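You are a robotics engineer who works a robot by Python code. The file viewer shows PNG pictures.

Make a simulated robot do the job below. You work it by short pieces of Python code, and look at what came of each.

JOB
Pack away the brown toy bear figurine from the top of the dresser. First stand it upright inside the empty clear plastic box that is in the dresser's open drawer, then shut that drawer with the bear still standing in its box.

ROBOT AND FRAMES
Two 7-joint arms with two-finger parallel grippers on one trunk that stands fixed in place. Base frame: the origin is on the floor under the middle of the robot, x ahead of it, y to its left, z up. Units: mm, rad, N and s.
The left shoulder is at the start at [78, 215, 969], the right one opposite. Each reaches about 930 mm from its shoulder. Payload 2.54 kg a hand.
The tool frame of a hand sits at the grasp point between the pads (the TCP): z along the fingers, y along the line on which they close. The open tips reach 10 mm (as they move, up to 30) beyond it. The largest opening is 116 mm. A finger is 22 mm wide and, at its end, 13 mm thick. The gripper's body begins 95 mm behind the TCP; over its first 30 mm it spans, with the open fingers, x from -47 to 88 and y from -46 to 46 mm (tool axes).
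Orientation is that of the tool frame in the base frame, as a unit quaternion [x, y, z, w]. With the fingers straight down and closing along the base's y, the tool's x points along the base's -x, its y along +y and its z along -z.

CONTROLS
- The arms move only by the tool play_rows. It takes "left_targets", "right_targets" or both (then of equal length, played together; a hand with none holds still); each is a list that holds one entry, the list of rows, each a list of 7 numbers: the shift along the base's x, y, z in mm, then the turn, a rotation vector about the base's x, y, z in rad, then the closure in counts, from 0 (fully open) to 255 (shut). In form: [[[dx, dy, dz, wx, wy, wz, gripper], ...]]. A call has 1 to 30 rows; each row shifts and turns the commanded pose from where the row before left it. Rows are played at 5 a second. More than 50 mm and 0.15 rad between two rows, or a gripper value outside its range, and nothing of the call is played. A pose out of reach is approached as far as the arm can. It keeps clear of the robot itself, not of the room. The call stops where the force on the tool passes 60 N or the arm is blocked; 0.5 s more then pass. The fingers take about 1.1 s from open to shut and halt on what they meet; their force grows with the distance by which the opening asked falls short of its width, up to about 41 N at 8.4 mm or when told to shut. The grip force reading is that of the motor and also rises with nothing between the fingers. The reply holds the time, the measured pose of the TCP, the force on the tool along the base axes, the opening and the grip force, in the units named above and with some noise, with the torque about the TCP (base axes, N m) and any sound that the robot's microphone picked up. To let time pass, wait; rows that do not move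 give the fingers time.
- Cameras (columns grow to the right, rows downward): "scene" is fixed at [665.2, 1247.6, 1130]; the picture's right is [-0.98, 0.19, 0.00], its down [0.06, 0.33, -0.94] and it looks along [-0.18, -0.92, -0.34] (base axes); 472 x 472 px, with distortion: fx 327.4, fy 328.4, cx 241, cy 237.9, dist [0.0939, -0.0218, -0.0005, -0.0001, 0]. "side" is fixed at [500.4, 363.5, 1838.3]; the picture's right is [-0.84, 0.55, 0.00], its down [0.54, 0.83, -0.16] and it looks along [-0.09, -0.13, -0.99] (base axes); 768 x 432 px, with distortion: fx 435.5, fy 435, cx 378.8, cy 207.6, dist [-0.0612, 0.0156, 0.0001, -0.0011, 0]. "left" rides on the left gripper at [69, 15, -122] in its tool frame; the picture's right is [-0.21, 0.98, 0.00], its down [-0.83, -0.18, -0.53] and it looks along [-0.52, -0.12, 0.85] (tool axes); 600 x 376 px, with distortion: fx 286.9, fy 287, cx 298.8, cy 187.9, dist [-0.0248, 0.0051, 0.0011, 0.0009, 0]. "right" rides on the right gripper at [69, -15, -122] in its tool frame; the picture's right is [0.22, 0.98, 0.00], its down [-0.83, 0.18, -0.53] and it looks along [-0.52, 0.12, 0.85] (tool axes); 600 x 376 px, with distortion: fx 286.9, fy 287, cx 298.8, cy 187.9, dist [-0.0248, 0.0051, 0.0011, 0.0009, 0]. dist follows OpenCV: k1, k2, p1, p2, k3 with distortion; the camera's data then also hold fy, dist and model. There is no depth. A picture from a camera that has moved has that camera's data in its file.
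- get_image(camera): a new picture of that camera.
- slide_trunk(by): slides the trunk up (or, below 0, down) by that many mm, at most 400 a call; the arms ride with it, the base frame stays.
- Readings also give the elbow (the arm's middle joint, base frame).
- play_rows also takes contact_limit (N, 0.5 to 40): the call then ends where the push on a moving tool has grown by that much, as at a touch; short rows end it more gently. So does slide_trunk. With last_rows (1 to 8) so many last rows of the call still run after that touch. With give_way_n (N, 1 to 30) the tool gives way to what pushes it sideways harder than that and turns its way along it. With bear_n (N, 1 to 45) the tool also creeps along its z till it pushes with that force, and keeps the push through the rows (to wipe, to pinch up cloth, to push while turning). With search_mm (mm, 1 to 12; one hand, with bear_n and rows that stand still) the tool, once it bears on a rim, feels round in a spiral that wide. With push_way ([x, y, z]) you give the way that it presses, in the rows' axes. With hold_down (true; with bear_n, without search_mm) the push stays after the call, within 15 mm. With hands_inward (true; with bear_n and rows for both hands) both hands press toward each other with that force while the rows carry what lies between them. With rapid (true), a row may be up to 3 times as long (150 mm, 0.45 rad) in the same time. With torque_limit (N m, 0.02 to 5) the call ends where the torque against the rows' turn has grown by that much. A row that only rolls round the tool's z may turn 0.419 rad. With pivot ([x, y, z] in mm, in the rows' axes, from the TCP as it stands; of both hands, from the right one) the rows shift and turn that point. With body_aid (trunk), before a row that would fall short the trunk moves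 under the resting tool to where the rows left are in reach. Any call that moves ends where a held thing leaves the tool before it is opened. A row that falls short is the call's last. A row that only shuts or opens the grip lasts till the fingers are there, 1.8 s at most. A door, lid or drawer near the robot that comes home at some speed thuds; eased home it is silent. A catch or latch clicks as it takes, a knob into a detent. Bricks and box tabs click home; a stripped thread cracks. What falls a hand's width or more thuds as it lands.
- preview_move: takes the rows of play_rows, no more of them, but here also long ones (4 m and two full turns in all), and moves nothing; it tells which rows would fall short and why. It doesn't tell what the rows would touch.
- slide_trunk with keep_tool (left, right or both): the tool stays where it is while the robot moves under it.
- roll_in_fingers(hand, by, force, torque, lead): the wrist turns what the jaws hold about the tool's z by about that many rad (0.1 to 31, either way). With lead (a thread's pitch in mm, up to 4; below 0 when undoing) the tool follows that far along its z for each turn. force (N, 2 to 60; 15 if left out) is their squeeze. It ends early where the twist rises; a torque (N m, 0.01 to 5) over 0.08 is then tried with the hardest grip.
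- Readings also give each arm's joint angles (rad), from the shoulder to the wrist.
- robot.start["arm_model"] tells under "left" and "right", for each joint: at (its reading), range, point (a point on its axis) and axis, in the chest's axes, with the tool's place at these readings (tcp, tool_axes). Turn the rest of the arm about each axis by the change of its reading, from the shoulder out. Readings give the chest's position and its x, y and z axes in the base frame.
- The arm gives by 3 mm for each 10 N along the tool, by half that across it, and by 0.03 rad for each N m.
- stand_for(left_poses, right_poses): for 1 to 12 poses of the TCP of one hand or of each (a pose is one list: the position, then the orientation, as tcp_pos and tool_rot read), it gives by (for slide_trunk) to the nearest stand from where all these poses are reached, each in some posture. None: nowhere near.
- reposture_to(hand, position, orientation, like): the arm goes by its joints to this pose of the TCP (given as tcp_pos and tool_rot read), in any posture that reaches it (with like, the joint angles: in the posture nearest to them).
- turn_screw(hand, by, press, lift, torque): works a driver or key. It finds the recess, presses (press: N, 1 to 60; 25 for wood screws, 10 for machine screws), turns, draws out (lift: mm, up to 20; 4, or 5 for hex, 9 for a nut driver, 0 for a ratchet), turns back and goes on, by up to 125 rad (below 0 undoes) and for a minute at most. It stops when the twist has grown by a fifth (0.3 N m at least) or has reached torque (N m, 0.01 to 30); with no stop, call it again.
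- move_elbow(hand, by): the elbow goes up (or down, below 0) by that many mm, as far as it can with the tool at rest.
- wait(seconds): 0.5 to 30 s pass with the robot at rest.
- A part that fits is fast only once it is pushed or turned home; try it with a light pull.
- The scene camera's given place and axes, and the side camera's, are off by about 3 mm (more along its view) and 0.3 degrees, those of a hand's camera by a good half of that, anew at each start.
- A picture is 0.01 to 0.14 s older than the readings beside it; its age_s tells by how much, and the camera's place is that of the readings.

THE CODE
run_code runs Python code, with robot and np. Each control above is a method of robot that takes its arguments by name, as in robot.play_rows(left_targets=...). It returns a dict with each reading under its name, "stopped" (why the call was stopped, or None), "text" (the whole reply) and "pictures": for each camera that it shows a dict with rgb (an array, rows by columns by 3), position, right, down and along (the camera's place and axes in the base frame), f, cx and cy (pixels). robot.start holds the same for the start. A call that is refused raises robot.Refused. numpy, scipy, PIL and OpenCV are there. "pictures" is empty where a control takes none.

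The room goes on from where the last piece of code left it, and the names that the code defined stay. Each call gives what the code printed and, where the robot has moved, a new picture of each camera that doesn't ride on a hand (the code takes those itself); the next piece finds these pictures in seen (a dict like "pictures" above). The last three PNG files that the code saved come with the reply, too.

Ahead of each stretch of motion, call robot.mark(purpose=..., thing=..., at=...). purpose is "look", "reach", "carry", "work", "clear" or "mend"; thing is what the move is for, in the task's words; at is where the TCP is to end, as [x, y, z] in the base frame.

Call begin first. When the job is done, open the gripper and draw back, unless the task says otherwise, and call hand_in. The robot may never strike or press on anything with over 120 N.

Request:
begin()

```text
The code runs in /workdir/runs/start0.
time: 0.0
left_tcp_pos: [305.7, 464.1, 1237.6]
left_tool_rot: [0.001, 1.0, 0.002, 0.001]
left_wrist_force: [-0.2, 0.1, -0.3]
left_ft_torque: [0.0, -0.01, 0.0]
left_opening: 115.9
left_finger_force: 0.0
left_joint angles: [2.927, -0.091, 1.941, 1.121, 0.258, 2.011, 2.063]
left_elbow: [161.4, 199.0, 1307.9]
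right_tcp_pos: [329.7, 42.7, 1216.1]
right_tool_rot: [0.0, 1.0, 0.0, 0.0]
right_wrist_force: [-0.2, 0.5, -0.7]
right_ft_torque: [-0.01, 0.02, 0.02]
right_opening: 116.1
right_finger_force: 0.2
right_joint angles: [2.742, 0.113, -1.71, 1.141, -0.457, 2.011, -1.93]
right_elbow: [218.9, -234.5, 1290.9]
trunk travel left (down, up): [-205.0, 84.0]
chest position: [47.9, -1.2, 968.7]
chest axes: [[1.0, 0.0004, 0.0], [-0.0004, 1.0, 0.0], [0.0, 0.0, 1.0]]
at 0 s; pictures: scene, side
```

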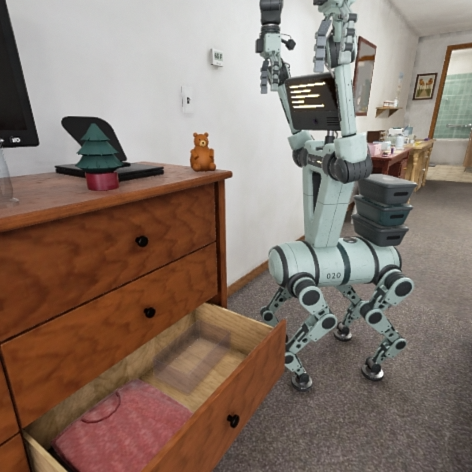

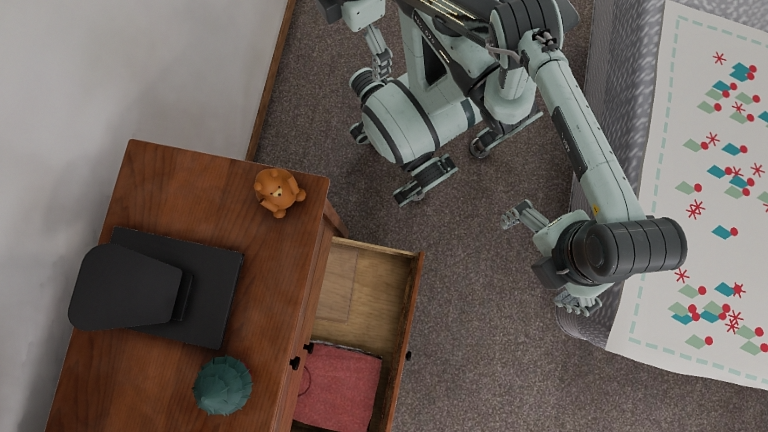

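```python
import cv2, json
from PIL import Image
print(robot.start.keys())
print(robot.start['arm_model'])
P={}
for c in ['scene','side','left','right']:
    r=robot.get_image(camera=c)
    p=r['pictures'][c]; P[c]=p
    print(c,{k:v for k,v in p.items() if k!='rgb'})
def save(p,name,box=None,s=1):
    im=Image.fromarray(np.array(p['rgb']).astype(np.uint8))
    if box: im=im.crop(box)
    im=im.resize((int(im.width*s),int(im.height*s)),Image.BICUBIC)
    im.save(name)
save(P['scene'],'scene.png',None,2.5)
save(P['left'],'left.png',None,2)
save(P['right'],'right.png',None,2)
```

```text
dict_keys(['stopped', 'text', 'time', 'left_tcp_pos', 'left_tool_rot', 'left_wrist_force', 'left_ft_torque', 'left_opening', 'left_finger_force', 'left_joint angles', 'left_elbow', 'right_tcp_pos', 'right_tool_rot', 'right_wrist_force', 'right_ft_torque', 'right_opening', 'right_finger_force', 'right_joint angles', 'right_elbow', 'trunk travel left (down, up)', 'chest position', 'chest axes', 'pictures', 'arm_model'])
{'left': {'at': [2.92622, -0.09111, 1.94046, 1.1212, 0.25883, 2.00992, 2.06228], 'range': [[-1.15192, 2.96706], [-0.40143, 2.56563], [-2.56563, 2.56563], [0.03491, 2.51327], [-2.86234, 2.86234], [-2.00713, 2.00713], [-3.00197, 3.00197]], 'point': [[30.0, 150.6, 0.0], [30.0, 215.0, 0.0], [52.3, 205.4, 102.1], [111.9, 201.7, 340.6], [158.9, 278.7, 404.6], [257.6, 462.9, 503.6], [257.7, 463.0, 448.6]], 'axis': [[0.0, -1.0, 0.0], [-0.9769, 0.0, 0.2136], [-0.2128, 0.0911, -0.9729], [-0.9039, 0.3599, 0.2314], [-0.4267, -0.7967, -0.4279], [-0.8815, 0.4722, 0.0], [-0.0015, -0.0027, 1.0]], 'slides': [False, False, False, False, False, False, False], 'tcp': [257.9, 463.5, 268.6], 'tool_axes': [[-1.0, 0.0003, -0.0015], [0.0003, 1.0, 0.0027], [0.0015, 0.0027, -1.0]]}, 'right': {'at': [2.74156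, 0.11362, -1.71112, 1.14145, -0.45797, 2.00992, -1.93016], 'range': [[-1.15192, 2.96706], [-0.40143, 2.56563], [-2.56563, 2.56563], [0.03491, 2.51327], [-2.86234, 2.86234], [-2.00713, 2.00713], [-3.00197, 3.00197]], 'point': [[30.0, -150.6, 0.0], [30.0, -215.0, 0.0], [70.6, -226.9, 96.1], [168.9, -235.0, 321.3], [209.1, -153.1, 383.8], [282.6, 42.8, 482.1], [282.6, 42.8, 427.1]], 'axis': [[0.0, -1.0, 0.0], [0.921, 0.0, -0.3895], [0.3869, -0.1134, 0.9151], [-0.9058, 0.1389, 0.4002], [0.3179, 0.8473, 0.4254], [-0.9363, 0.3513, 0.0001], [0.0, 0.0002, -1.0]], 'slides': [False, False, False, False, False, False, False], 'tcp': [282.6, 42.9, 247.1], 'tool_axes': [[-1.0, -0.0004, 0.0], [-0.0004, 1.0, 0.0002], [0.0, 0.0002, -1.0]]}}
scene {'position': array([ 665.2, 1247.6, 1130. ]), 'right': array([-0.9823,  0.1874,  0.    ]), 'down': array([ 0.0638,  0.3344, -0.9403]), 'along': array([-0.1762, -0.9236, -0.3404]), 'f': 327.4, 'cx': 241.0, 'cy': 237.9, 'fy': 328.4, 'dist': array([ 0.0939, -0.0218, -0.0005, -0.0001,  0.    ]), 'model': 'radial', 'age_s': 0.037}
side {'position': array([ 500.4,  363.5, 1838.3]), 'right': array([-0.8357,  0.5492,  0.    ]), 'down': array([ 0.5422,  0.8251, -0.159 ]), 'along': array([-0.0873, -0.1328, -0.9873]), 'f': 435.5, 'cx': 378.8, 'cy': 207.6, 'fy': 435.0, 'dist': array([-0.0612,  0.0156,  0.0001, -0.0011,  0.    ]), 'model': 'radial', 'age_s': 0.034}
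left {'position': array([ 236.8,  477.5, 1359.5]), 'right': array([0.214 , 0.9768, 0.0038]), 'down': array([ 0.8256, -0.1829,  0.5339]), 'along': array([ 0.5222, -0.1111, -0.8456]), 'f': 286.9, 'cx': 298.8, 'cy': 187.9, 'fy': 287.0, 'dist': array([-0.0248,  0.0051,  0.0011,  0.0009,  0.    ]), 'model': 'radial', 'age_s': 0.023}
right {'position': array([ 260.3,   27.2, 1337.7]), 'right': array([-2.156e-01,  9.764e-01,  4.000e-04]), 'down': array([0.8264, 0.1824, 0.5327]), 'along': array([ 0.5201,  0.1152, -0.8463]), 'f': 286.9, 'cx': 298.8, 'cy': 187.9, 'fy': 287.0, 'dist': array([-0.0248,  0.0051,  0.0011,  0.0009,  0.    ]), 'model': 'radial', 'age_s': 0.048}
at 0 s; pictures: scene.png, left.png, right.png
```

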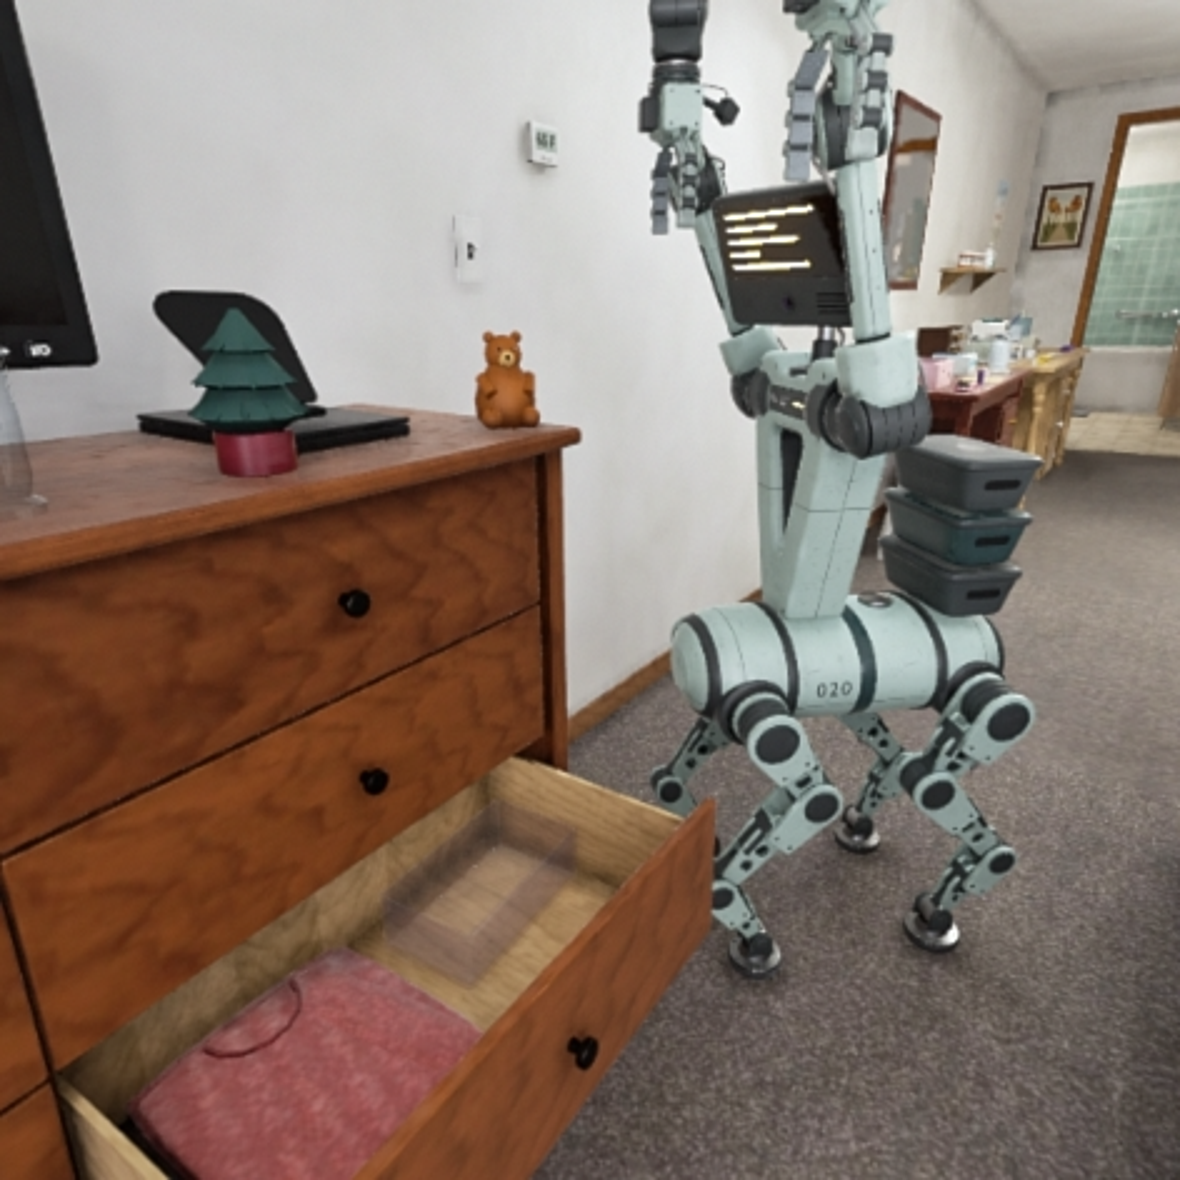

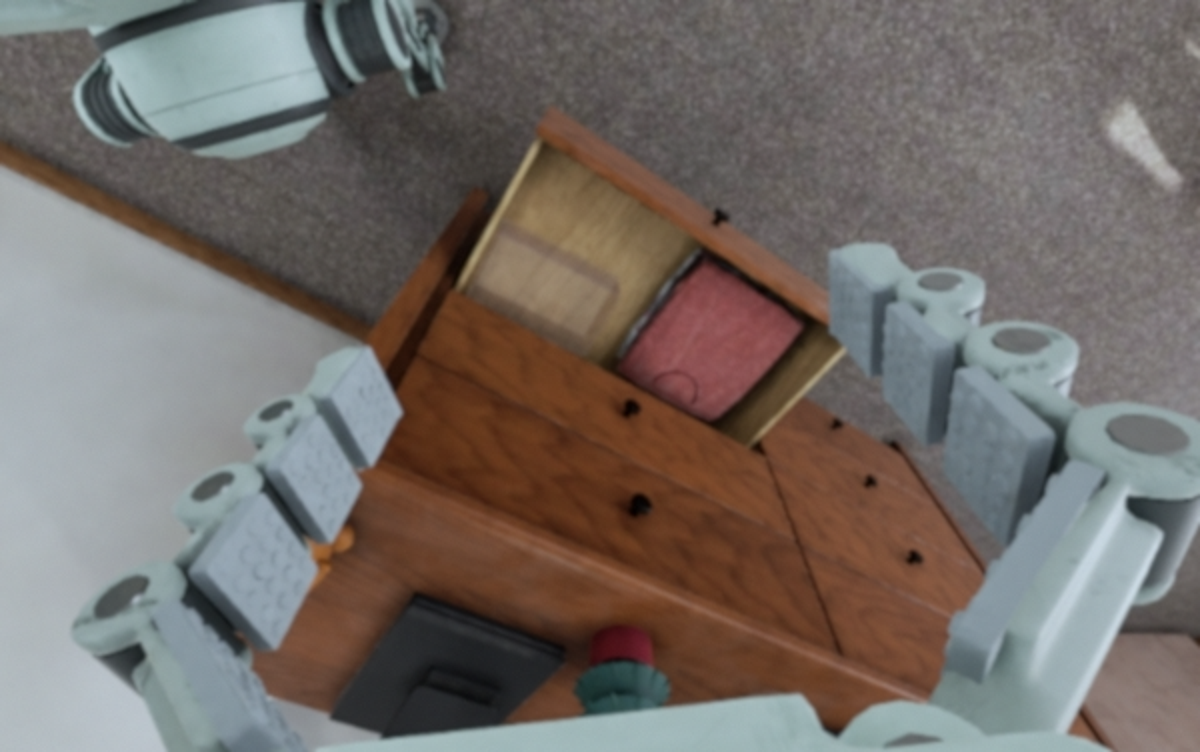

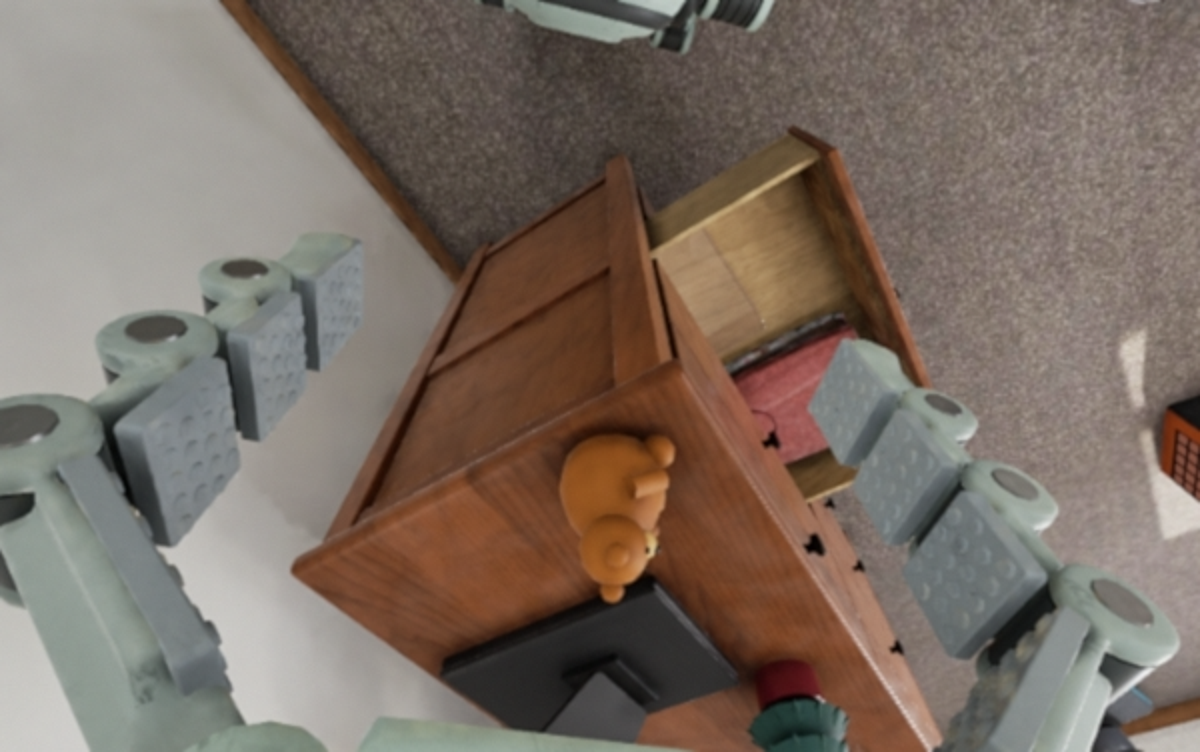

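```python
def K(p): return np.array([[p['f'],0,p['cx']],[0,p.get('fy',p['f']),p['cy']],[0,0,1.]])
def ray(p,uv):
    n=cv2.undistortPoints(np.array([[uv]],float),K(p),np.array(p['dist'],float))[0,0]
    d=n[0]*np.array(p['right'])+n[1]*np.array(p['down'])+np.array(p['along'])
    return np.array(p['position'],float),d/np.linalg.norm(d)
def proj(p,X):
    X=np.atleast_2d(np.array(X,float))-np.array(p['position'])
    Rm=np.array([p['right'],p['down'],p['along']])
    c=X@Rm.T
    uv,_=cv2.projectPoints(c,np.zeros(3),np.zeros(3),K(p),np.array(p['dist'],float))
    return uv[:,0]
def tri(obs):
    A=np.zeros((3,3));b=np.zeros(3);rs=[]
    for p,uv in obs:
        o,d=ray(p,uv);M=np.eye(3)-np.outer(d,d);A+=M;b+=M@o;rs.append((o,M))
    X=np.linalg.solve(A,b)
    return X.round(1),[round(float(np.linalg.norm(M@(X-o))),1) for o,M in rs]
def onz(p,uv,z):
    o,d=ray(p,uv);return (o+d*(z-o[2])/d[2]).round(1)
from PIL import ImageDraw
def crop(p,name,box,s,step=10,pts=None,lines=None,gain=None):
    a=np.array(p['rgb']).astype(np.uint8)
    im=Image.fromarray(a).crop(box)
    if gain:
        b=np.array(im).astype(float);m=b.mean((0,1));b=(b-m)*gain+m;im=Image.fromarray(np.clip(b,0,255).astype(np.uint8))
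    im=im.resize((int(im.width*s),int(im.height*s)),Image.BICUBIC)
    d=ImageDraw.Draw(im)
    f=lambda u,v:((u-box[0]+.5)*s,(v-box[1]+.5)*s)
    for u in range(-(-box[0]//step)*step,box[2],step):
        x=f(u,0)[0];d.line([(x,0),(x,8)],fill='yellow');d.text((x-8,9),str(u),fill='yellow')
        for v in range(-(-box[1]//step)*step,box[3],step):
            y=f(u,v)[1];d.point([(x,y),(x+1,y),(x,y+1),(x+1,y+1)],fill='cyan')
    for v in range(-(-box[1]//step)*step,box[3],step):
        y=f(0,v)[1];d.line([(0,y),(8,y)],fill='yellow');d.text((9,y-5),str(v),fill='yellow')
    if pts is not None:
        for u,v in proj(p,pts):
            x,y=f(u,v);d.ellipse([x-3,y-3,x+3,y+3],outline='lime')
    if lines is not None:
        for L in lines:
            L=np.array(L,float);Q=np.concatenate([np.linspace(L[i],L[i+1],8) for i in range(len(L)-1)])
            d.line([f(u,v) for u,v in proj(p,Q)],fill='lime')
    im.save(name)
crop(P['scene'],'a.png',(170,120,250,190),13)
crop(P['side'],'b.png',(230,140,450,380),4.5)
crop(P['right'],'c.png',(250,160,400,320),7)
```

```text
at 0 s; pictures: a.png, b.png, c.png
```

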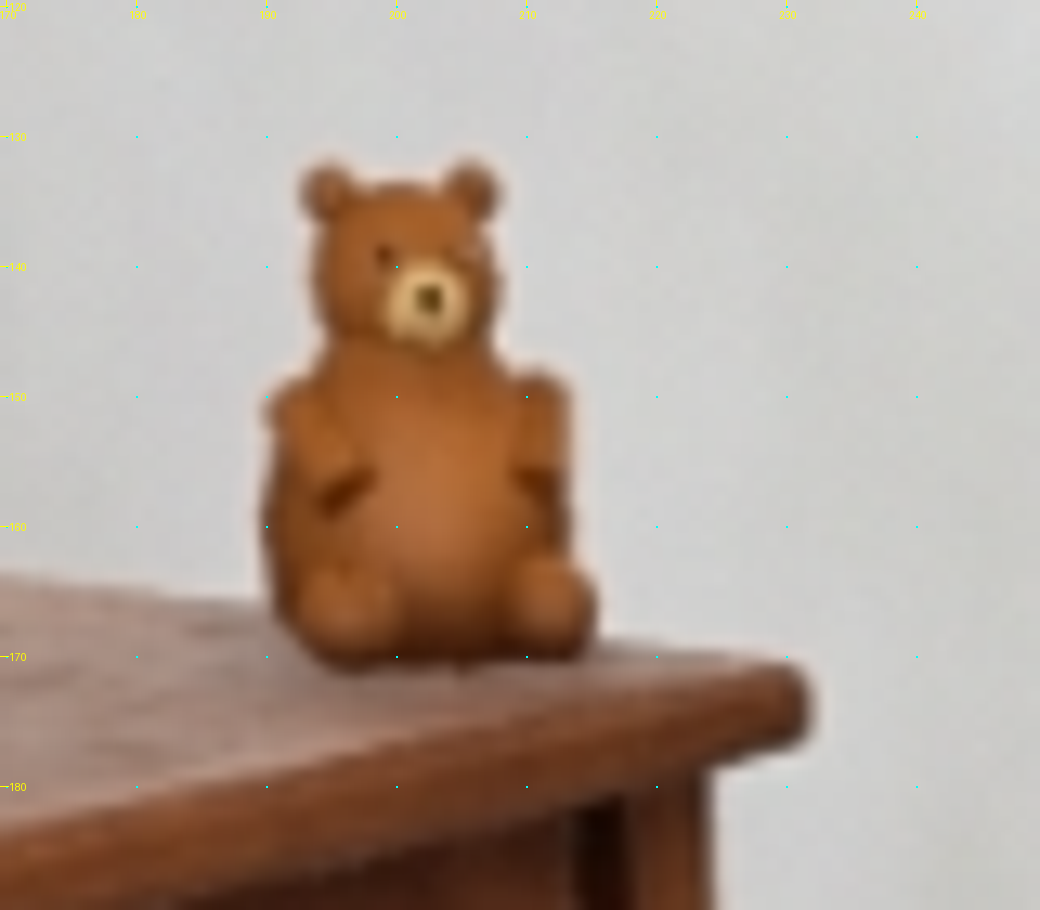

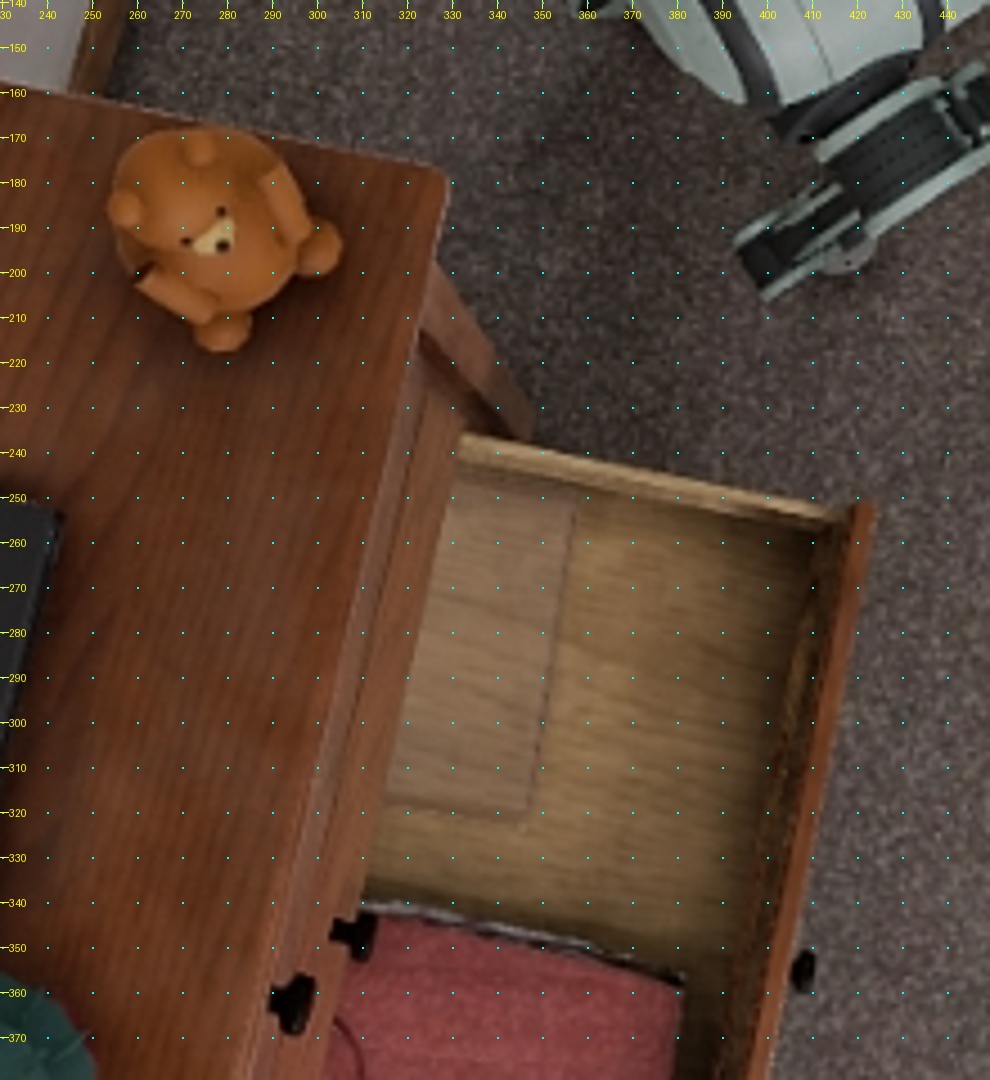

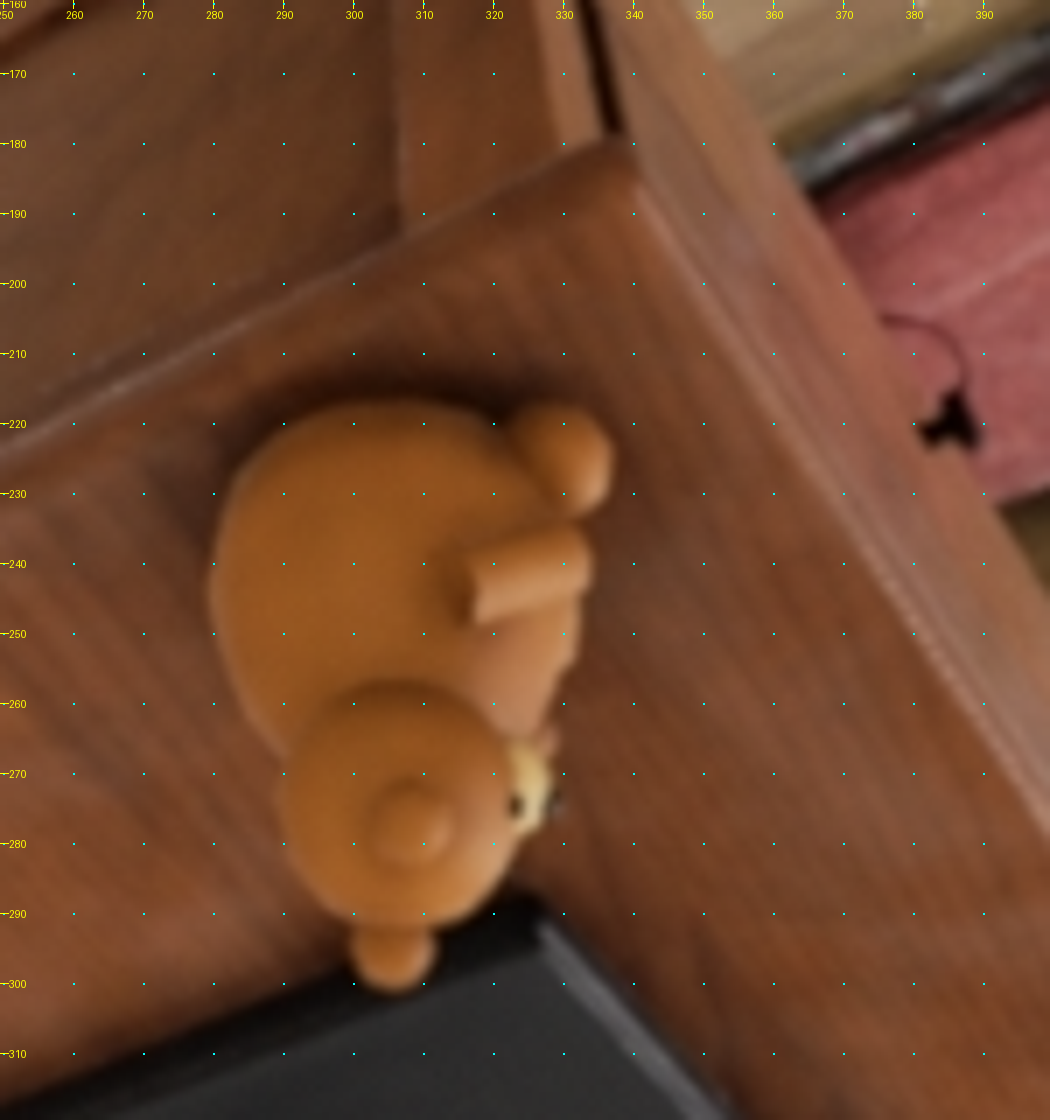

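```python
S,D,L,Rr=P['scene'],P['side'],P['left'],P['right']
print('earA',tri([(S,(205.6,134.2)),(D,(274,173)),(Rr,(308,277.5))]))
print('earB',tri([(S,(194.8,134.3)),(D,(257.3,186)),(Rr,(305.5,295.5))]))
print('nose',tri([(S,(202.5,142.5)),(D,(279,194)),(Rr,(328.5,274.3))]))
print('head',tri([(S,(200.6,140.6)),(D,(268.7,183.5)),(Rr,(306.8,274.5))]))
print('footA',tri([(S,(211.8,166.2)),(D,(299.7,194.5)),(Rr,(329.5,225))]))
print('footB',tri([(S,(196.3,166.8)),(D,(279,212))]))
print('body',tri([(S,(201.5,159)),(D,(276.5,188.5)),(Rr,(306,243))]))
print('topcorner',tri([(S,(230.8,171)),(D,(328.5,177.5)),(Rr,(338.5,181))]))
crop(S,'a.png',(130,280,300,440),7)
crop(L,'b.png',(210,40,440,240),5)
crop(Rr,'c.png',(300,50,480,260),5)
```

```text
earA (array([ 560. ,  104.9, 1077.1]), [6.3, 4.0, 2.8])
earB (array([ 596.6,  109.7, 1077.4]), [5.2, 3.3, 2.6])
nose (array([ 573.8,  137.9, 1054. ]), [6.2, 3.9, 3.9])
head (array([ 578.6,  108.9, 1056.7]), [5.8, 2.7, 3.4])
footA (array([545.6, 138.7, 978.2]), [7.4, 2.9, 5.1])
footB (array([600. , 145.7, 980.4]), [4.0, 4.0])
body (array([576.4, 107.2, 996.9]), [7.9, 2.5, 5.8])
topcorner (array([477.5, 134.9, 958.9]), [11.2, 2.6, 8.8])
at 0 s; pictures: a.png, b.png, c.png
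```

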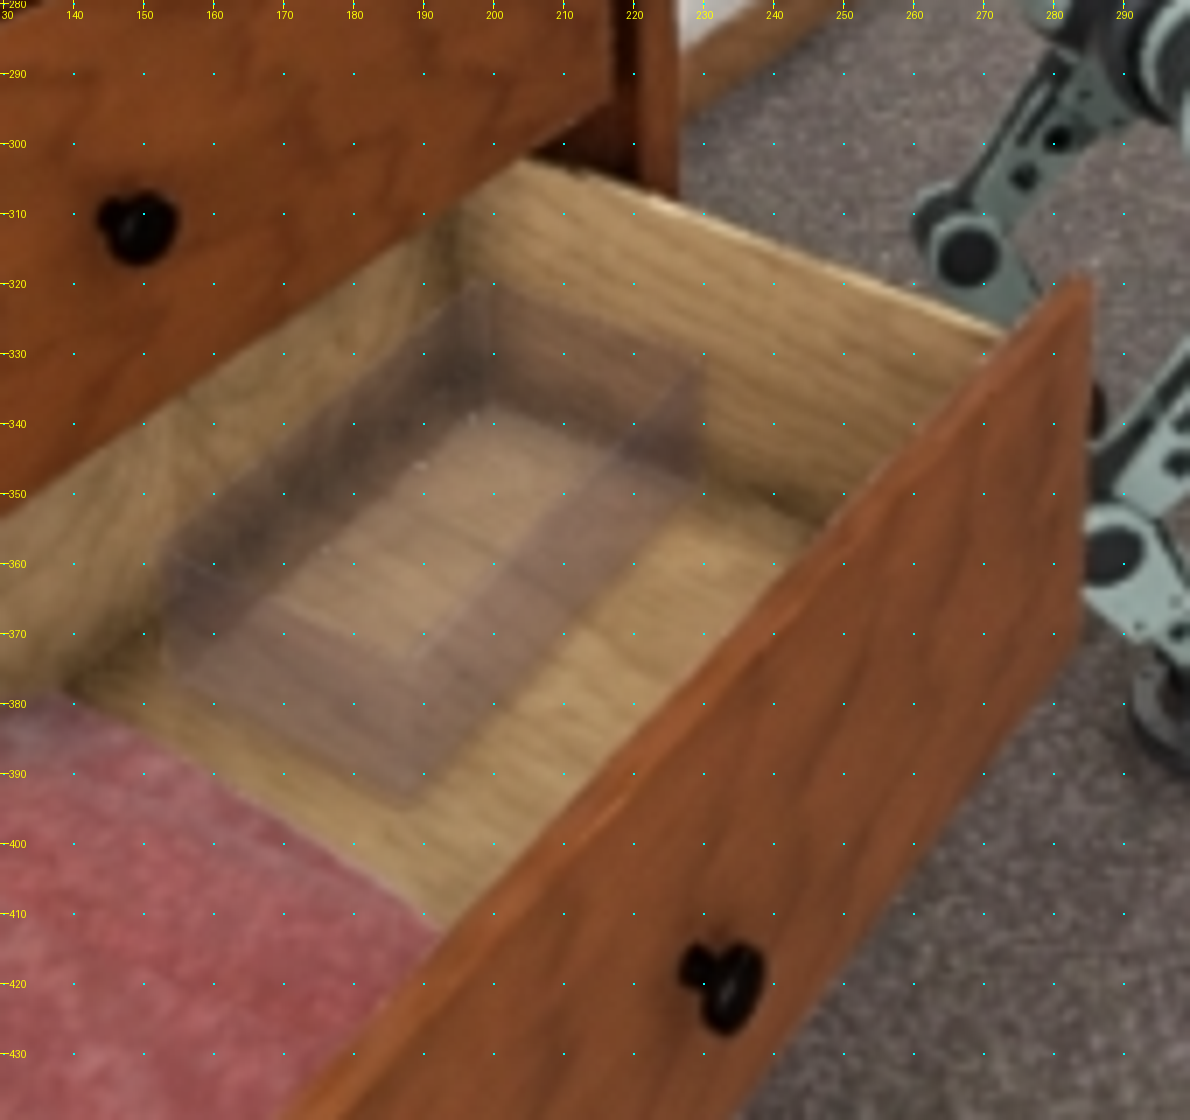

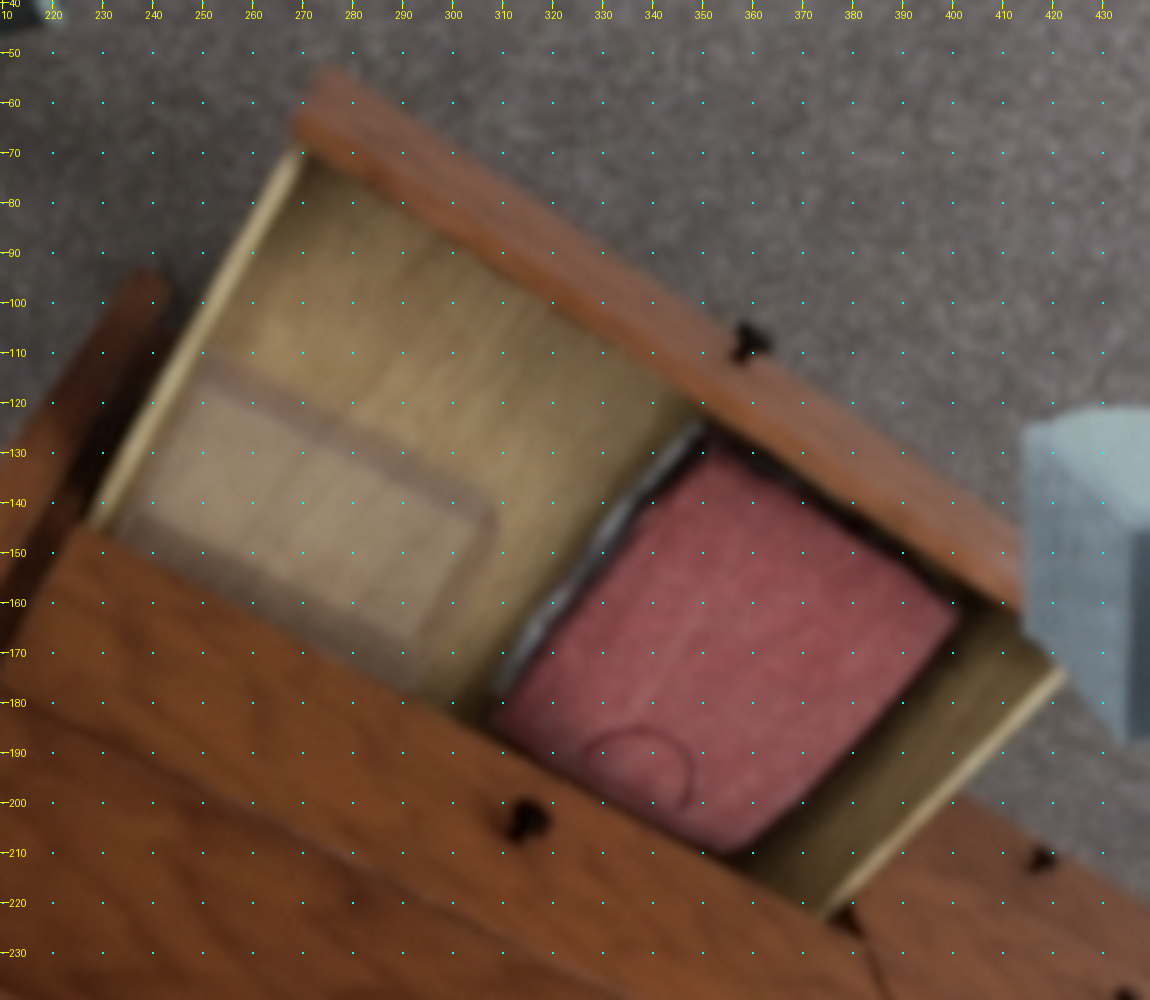

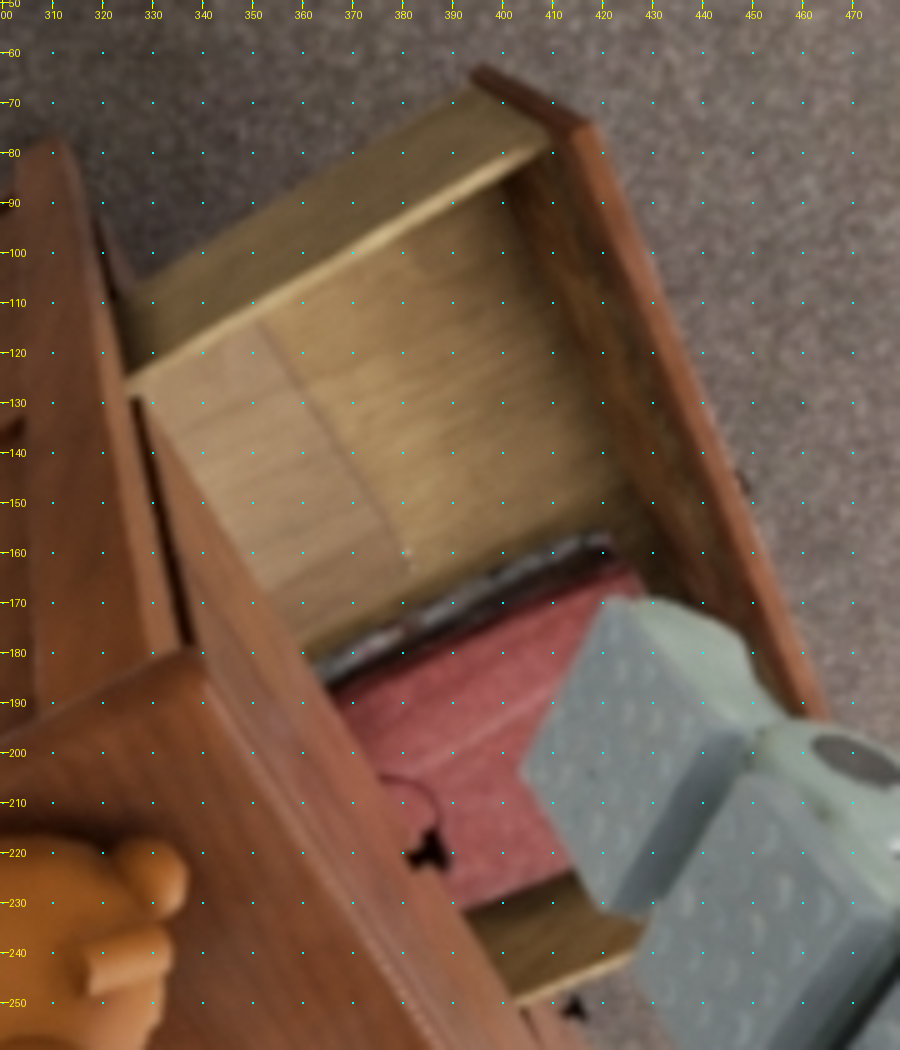

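```python
from scipy.optimize import least_squares
from scipy.spatial.transform import Rotation as Rot
obs={
'earA':{'scene':(205.6,134.2),'side':(274,173),'right':(308,277.5)},
'earB':{'scene':(194.8,134.3),'side':(257.3,186),'right':(305.5,295.5)},
'nose':{'scene':(202.5,142.5),'side':(279,194),'right':(328.5,274.3)},
'head':{'scene':(200.6,140.6),'right':(306.8,274.5)},
'footA':{'scene':(211.8,166.2),'side':(299.7,194.5),'right':(329.5,225)},
'footB':{'scene':(196.3,166.8),'side':(279,212),'left':(171,269)},
'dtop':{'scene':(285.3,318.5),'side':(424.5,251.5),'right':(418,73.5)},
'dbot':{'scene':(284,371),'right':(396,62),'left':(275,52)},
'knob0':{'scene':(234.3,420.7),'side':(408,355),'left':(360,106.5)},
'knob1':{'scene':(150,312),'side':(310.5,347),'left':(315.5,203),'right':(386.5,219.5)},
'knob2':{'scene':(142.3,241.5),'side':(296,362.5),'left':(320.5,251.5),'right':(408.5,272)},
'treetip':{'scene':(93.3,123),'side':(214,388)},
}
del obs['treetip']
cams=['scene','side','left','right']
def adj(p,x):
    q=dict(p);Rm=Rot.from_rotvec(x[3:]).as_matrix()
    q['position']=np.array(p['position'])+x[:3]
    for k in ['right','down','along']: q[k]=Rm@np.array(p[k])
    return q
names=list(obs)
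X0=np.array([tri([(P[c],uv) for c,uv in obs[n].items()])[0] for n in names])
sig={'scene':(3,.0052),'side':(3,.0052),'left':(1.8,.003),'right':(1.8,.003)}
def res(v):
    r=[];C={c:adj(P[c],v[6*i:6*i+6]) for i,c in enumerate(cams)}
    for i,c in enumerate(cams):
        r+=list(v[6*i:6*i+3]/sig[c][0])+list(v[6*i+3:6*i+6]/sig[c][1])
    X=v[24:].reshape(-1,3)
    for n,x in zip(names,X):
        for c,uv in obs[n].items(): r+=list((proj(C[c],x)[0]-uv)/0.5)
    return np.array(r)
sol=least_squares(res,np.r_[np.zeros(24),X0.ravel()],x_scale='jac')
C={c:adj(P[c],sol.x[6*i:6*i+6]) for i,c in enumerate(cams)}
ADJ={c:sol.x[6*i:6*i+6] for i,c in enumerate(cams)}
np.set_printoptions(suppress=True,precision=4)
print(sol.x[:24].reshape(4,6),np.abs(sol.fun[24:]).max())
XX=dict(zip(names,sol.x[24:].reshape(-1,3).round(1)));print(XX)
S,D,L,Rr=[C[c] for c in cams]
print('body',tri([(S,(201.5,159)),(D,(276.5,188.5)),(Rr,(306,243))]))
print('topcorner',tri([(S,(230.8,171)),(D,(328.5,177.5)),(Rr,(338.5,183))]))
print('box front near top',tri([(S,(230,331)),(D,(357.5,250))]))
print('box front far top',tri([(S,(188.5,374)),(D,(346.5,323.5)),(Rr,(381.5,164))]))
print('box front far bot',tri([(S,(188,395)),(D,(347,319)),(L,(308,141))]))
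print('box front near bot',tri([(S,(229.5,349)),(L,(251,110))]))
crop(S,'a.png',(140,305,245,405),11,gain=2)
crop(L,'b.png',(215,95,325,195),11,gain=2.5)
crop(D,'c.png',(295,225,385,345),9,gain=2.5)
```

```text
[[-2.3273  0.9263  1.4705  0.0023  0.0005 -0.0065]
 [-0.0436  0.8453  0.9651 -0.0008  0.001   0.0013]
 [-1.2074 -0.6179  0.3743 -0.0008  0.0004 -0.0015]
 [ 2.0609 -0.0199 -1.2511 -0.0021 -0.0005 -0.0017]] 1.2566906115783922
{'earA': array([ 556. ,  104. , 1077.7]), 'earB': array([ 592.8,  108.8, 1078. ]), 'nose': array([ 569.7,  137.1, 1054.8]), 'head': array([ 573.2,  106.3, 1057.9]), 'footA': array([541.7, 138. , 978.1]), 'footB': array([595.6, 146.7, 979.9]), 'dtop': array([340. , 373.5, 516.4]), 'dbot': array([339.9, 374.5, 309.1]), 'knob0': array([554.6, 618.6, 408.1]), 'knob1': array([756.8, 418.3, 622.1]), 'knob2': array([757.6, 420.2, 833.1])}
body (array([572.5, 106.5, 997.6]), [2.0, 1.3, 2.4])
topcorner (array([475.1, 134.9, 960.2]), [3.3, 0.9, 2.6])
box front near top (array([507. , 250.2, 404.5]), [1.3, 1.3])
box front far top (array([666.3, 427.3, 402. ]), [4.6, 1.9, 5.3])
box front far bot (array([668.8, 421.4, 320.1]), [3.1, 2.6, 5.2])
box front near bot (array([507.9, 240.6, 320.1]), [1.1, 1.1])
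at 0 s; pictures: a.png, b.png, c.png
```

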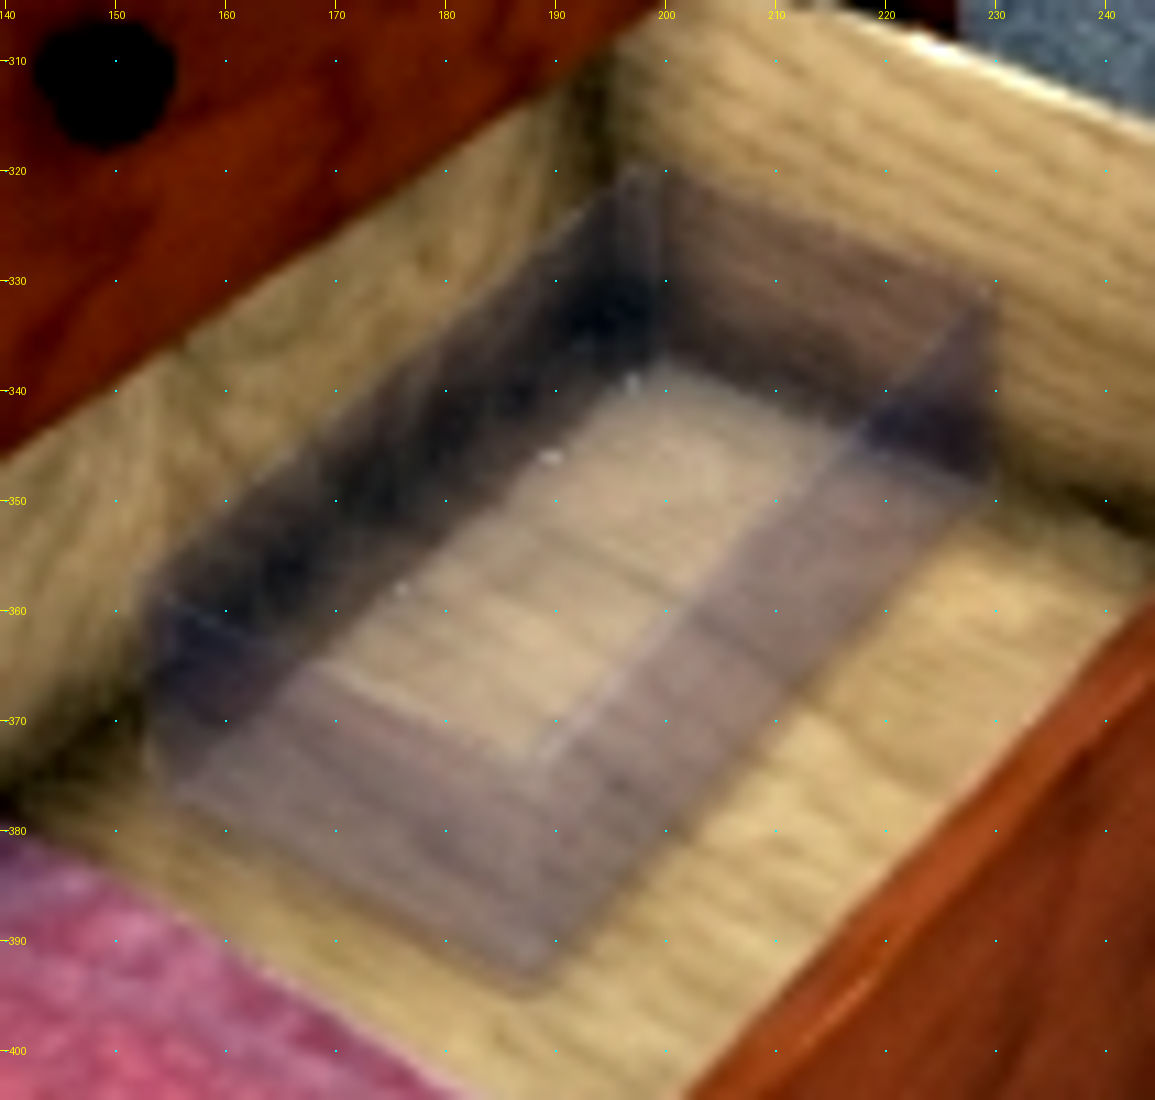

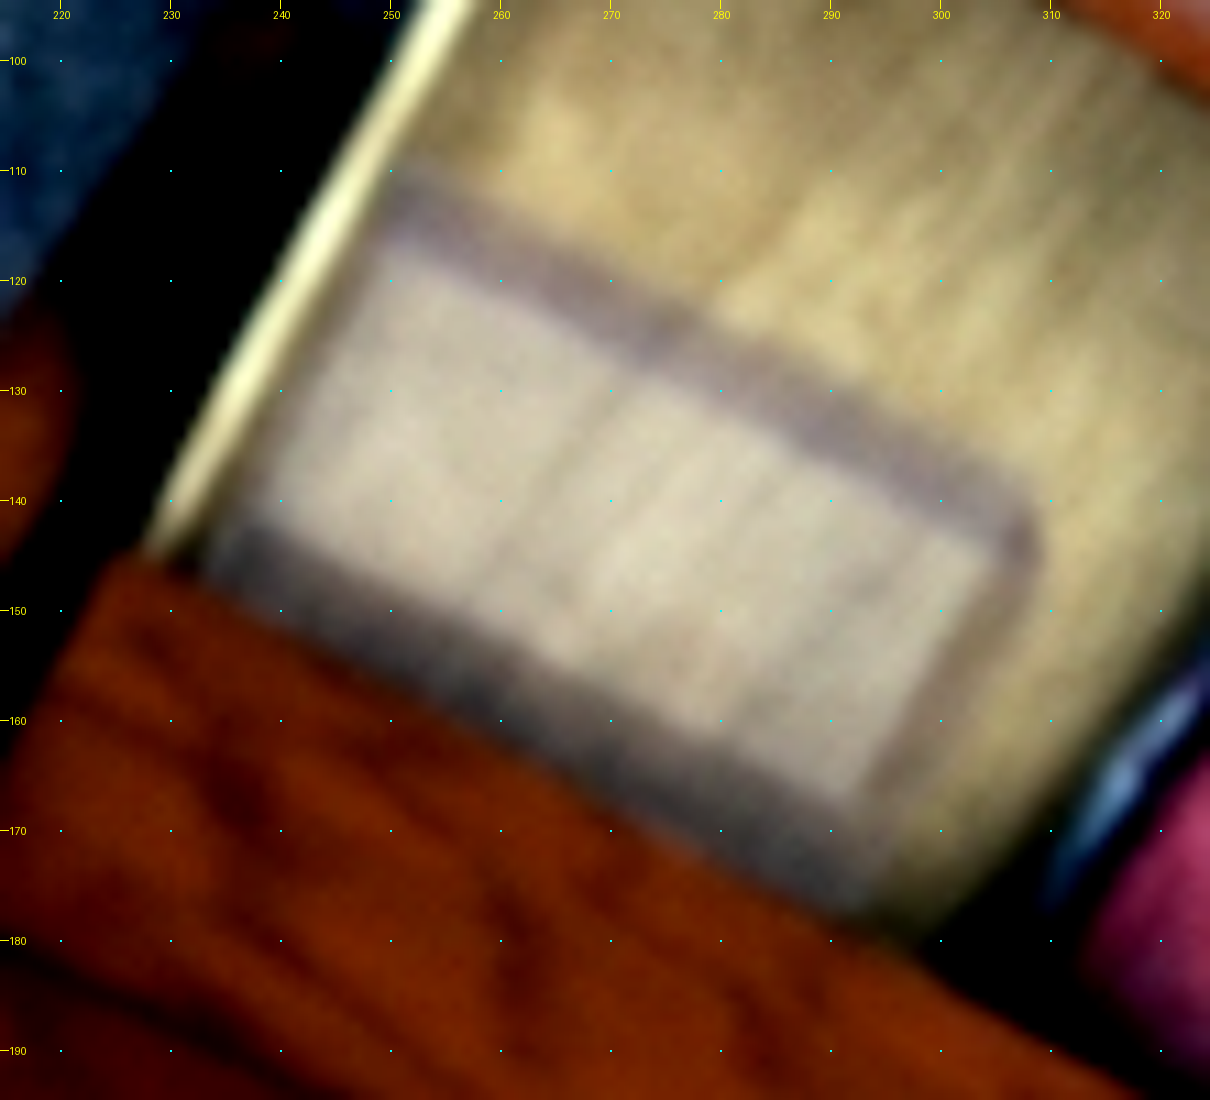

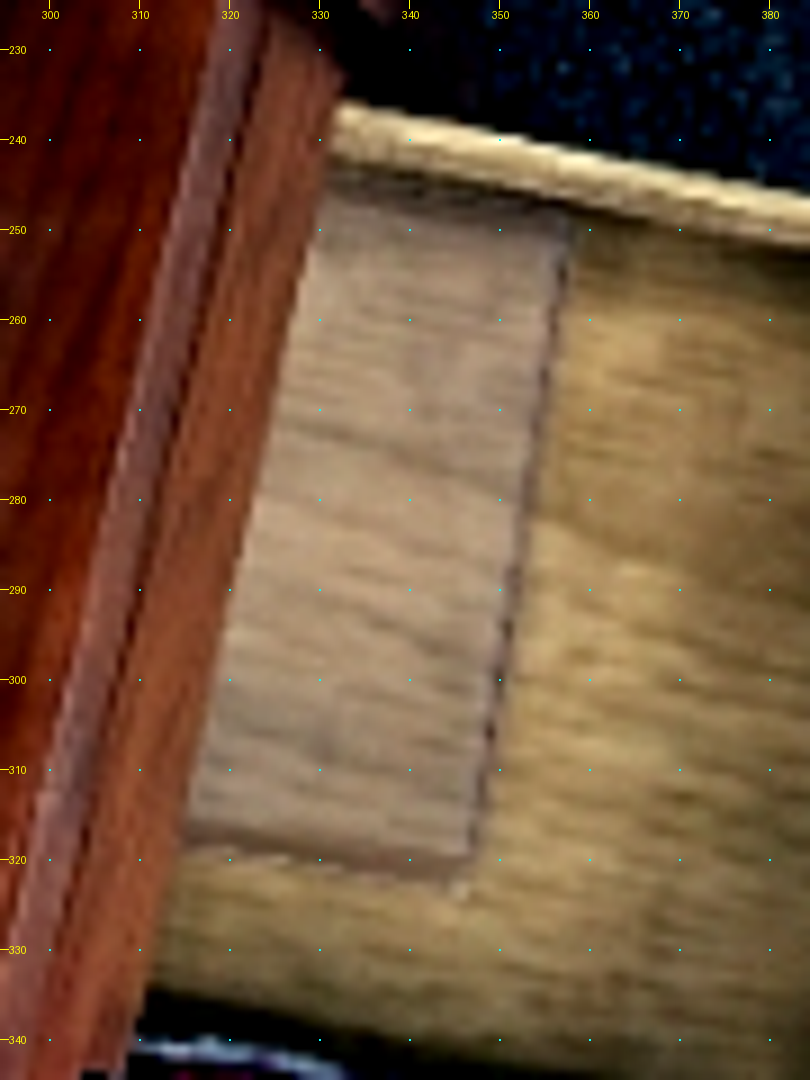

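```python
a=onz(D,(328.5,177.5),962);b=onz(D,(271,431),962);c=onz(D,(130,139),962)
print(a,b,c,np.degrees(np.arctan2(*(b-a)[1::-1])),np.degrees(np.arctan2(*(a-c)[1::-1])))
a=onz(D,(424.5,251.5),516);b=onz(D,(391,431),516);print(a,b,np.degrees(np.arctan2(*(b-a)[1::-1])))
for n,uv,z in [('bn top',(196.5,319),402),('fn top',(230.5,331),402),('ff top',(188,375),402),('bf top',(151.5,358.5),402),('fn bot',(230,349.5),320),('ff bot',(188,395.5),320),('bf bot',(154,377),320),('bn bot',(199.5,336.5),322)]:
    print(n,onz(S,uv,z))
for n,uv,z in [('fn bot',(251.5,108.5),320),('ff bot',(307,139),320),('ff top',(310,146),402),('fn top',(248,116),402),('bn bot',(237,141.5),322),('bf bot',(292,167.5),322)]:
    print('L',n,onz(L,uv,z))
for n,uv,z in [('fn',(358,249),402),('ff',(346.5,323.5),402),('mid',(315,319),402)]:
    print('D',n,onz(D,uv,z))
crop(D,'a.png',(260,160,440,432),4.4)
crop(S,'b.png',(0,160,300,472),3.8,step=20)
```

```text
[474.4 135.9 962. ] [832.4 495.6 962. ] [ 784.7 -169.7  962. ] 45.13571498259577 135.4372218487235
[340.3 374.1 516. ] [710.5 750.9 516. ] 45.506214598819064
bn top [619.8 147.  402. ]
fn top [503.4 247.3 402. ]
ff top [663.6 432.9 402. ]
bf top [775.  336.6 402. ]
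fn bot [505.6 244.5 320. ]
ff bot [666.9 426.6 320. ]
bf bot [773.8 326.4 320. ]
bn bot [611.3 147.9 322. ]
L fn bot [504.  243.5 320. ]
L ff bot [665.2 417.7 320. ]
L ff top [660.2 427.5 402. ]
L fn top [505.  242.5 402. ]
L bn bot [615.2 150.1 322. ]
L bf bot [773.3 332.8 322. ]
D fn [505.2 247.9 402. ]
D ff [666.3 429.2 402. ]
D mid [743.7 361.8 402. ]
at 0 s; pictures: a.png, b.png
```

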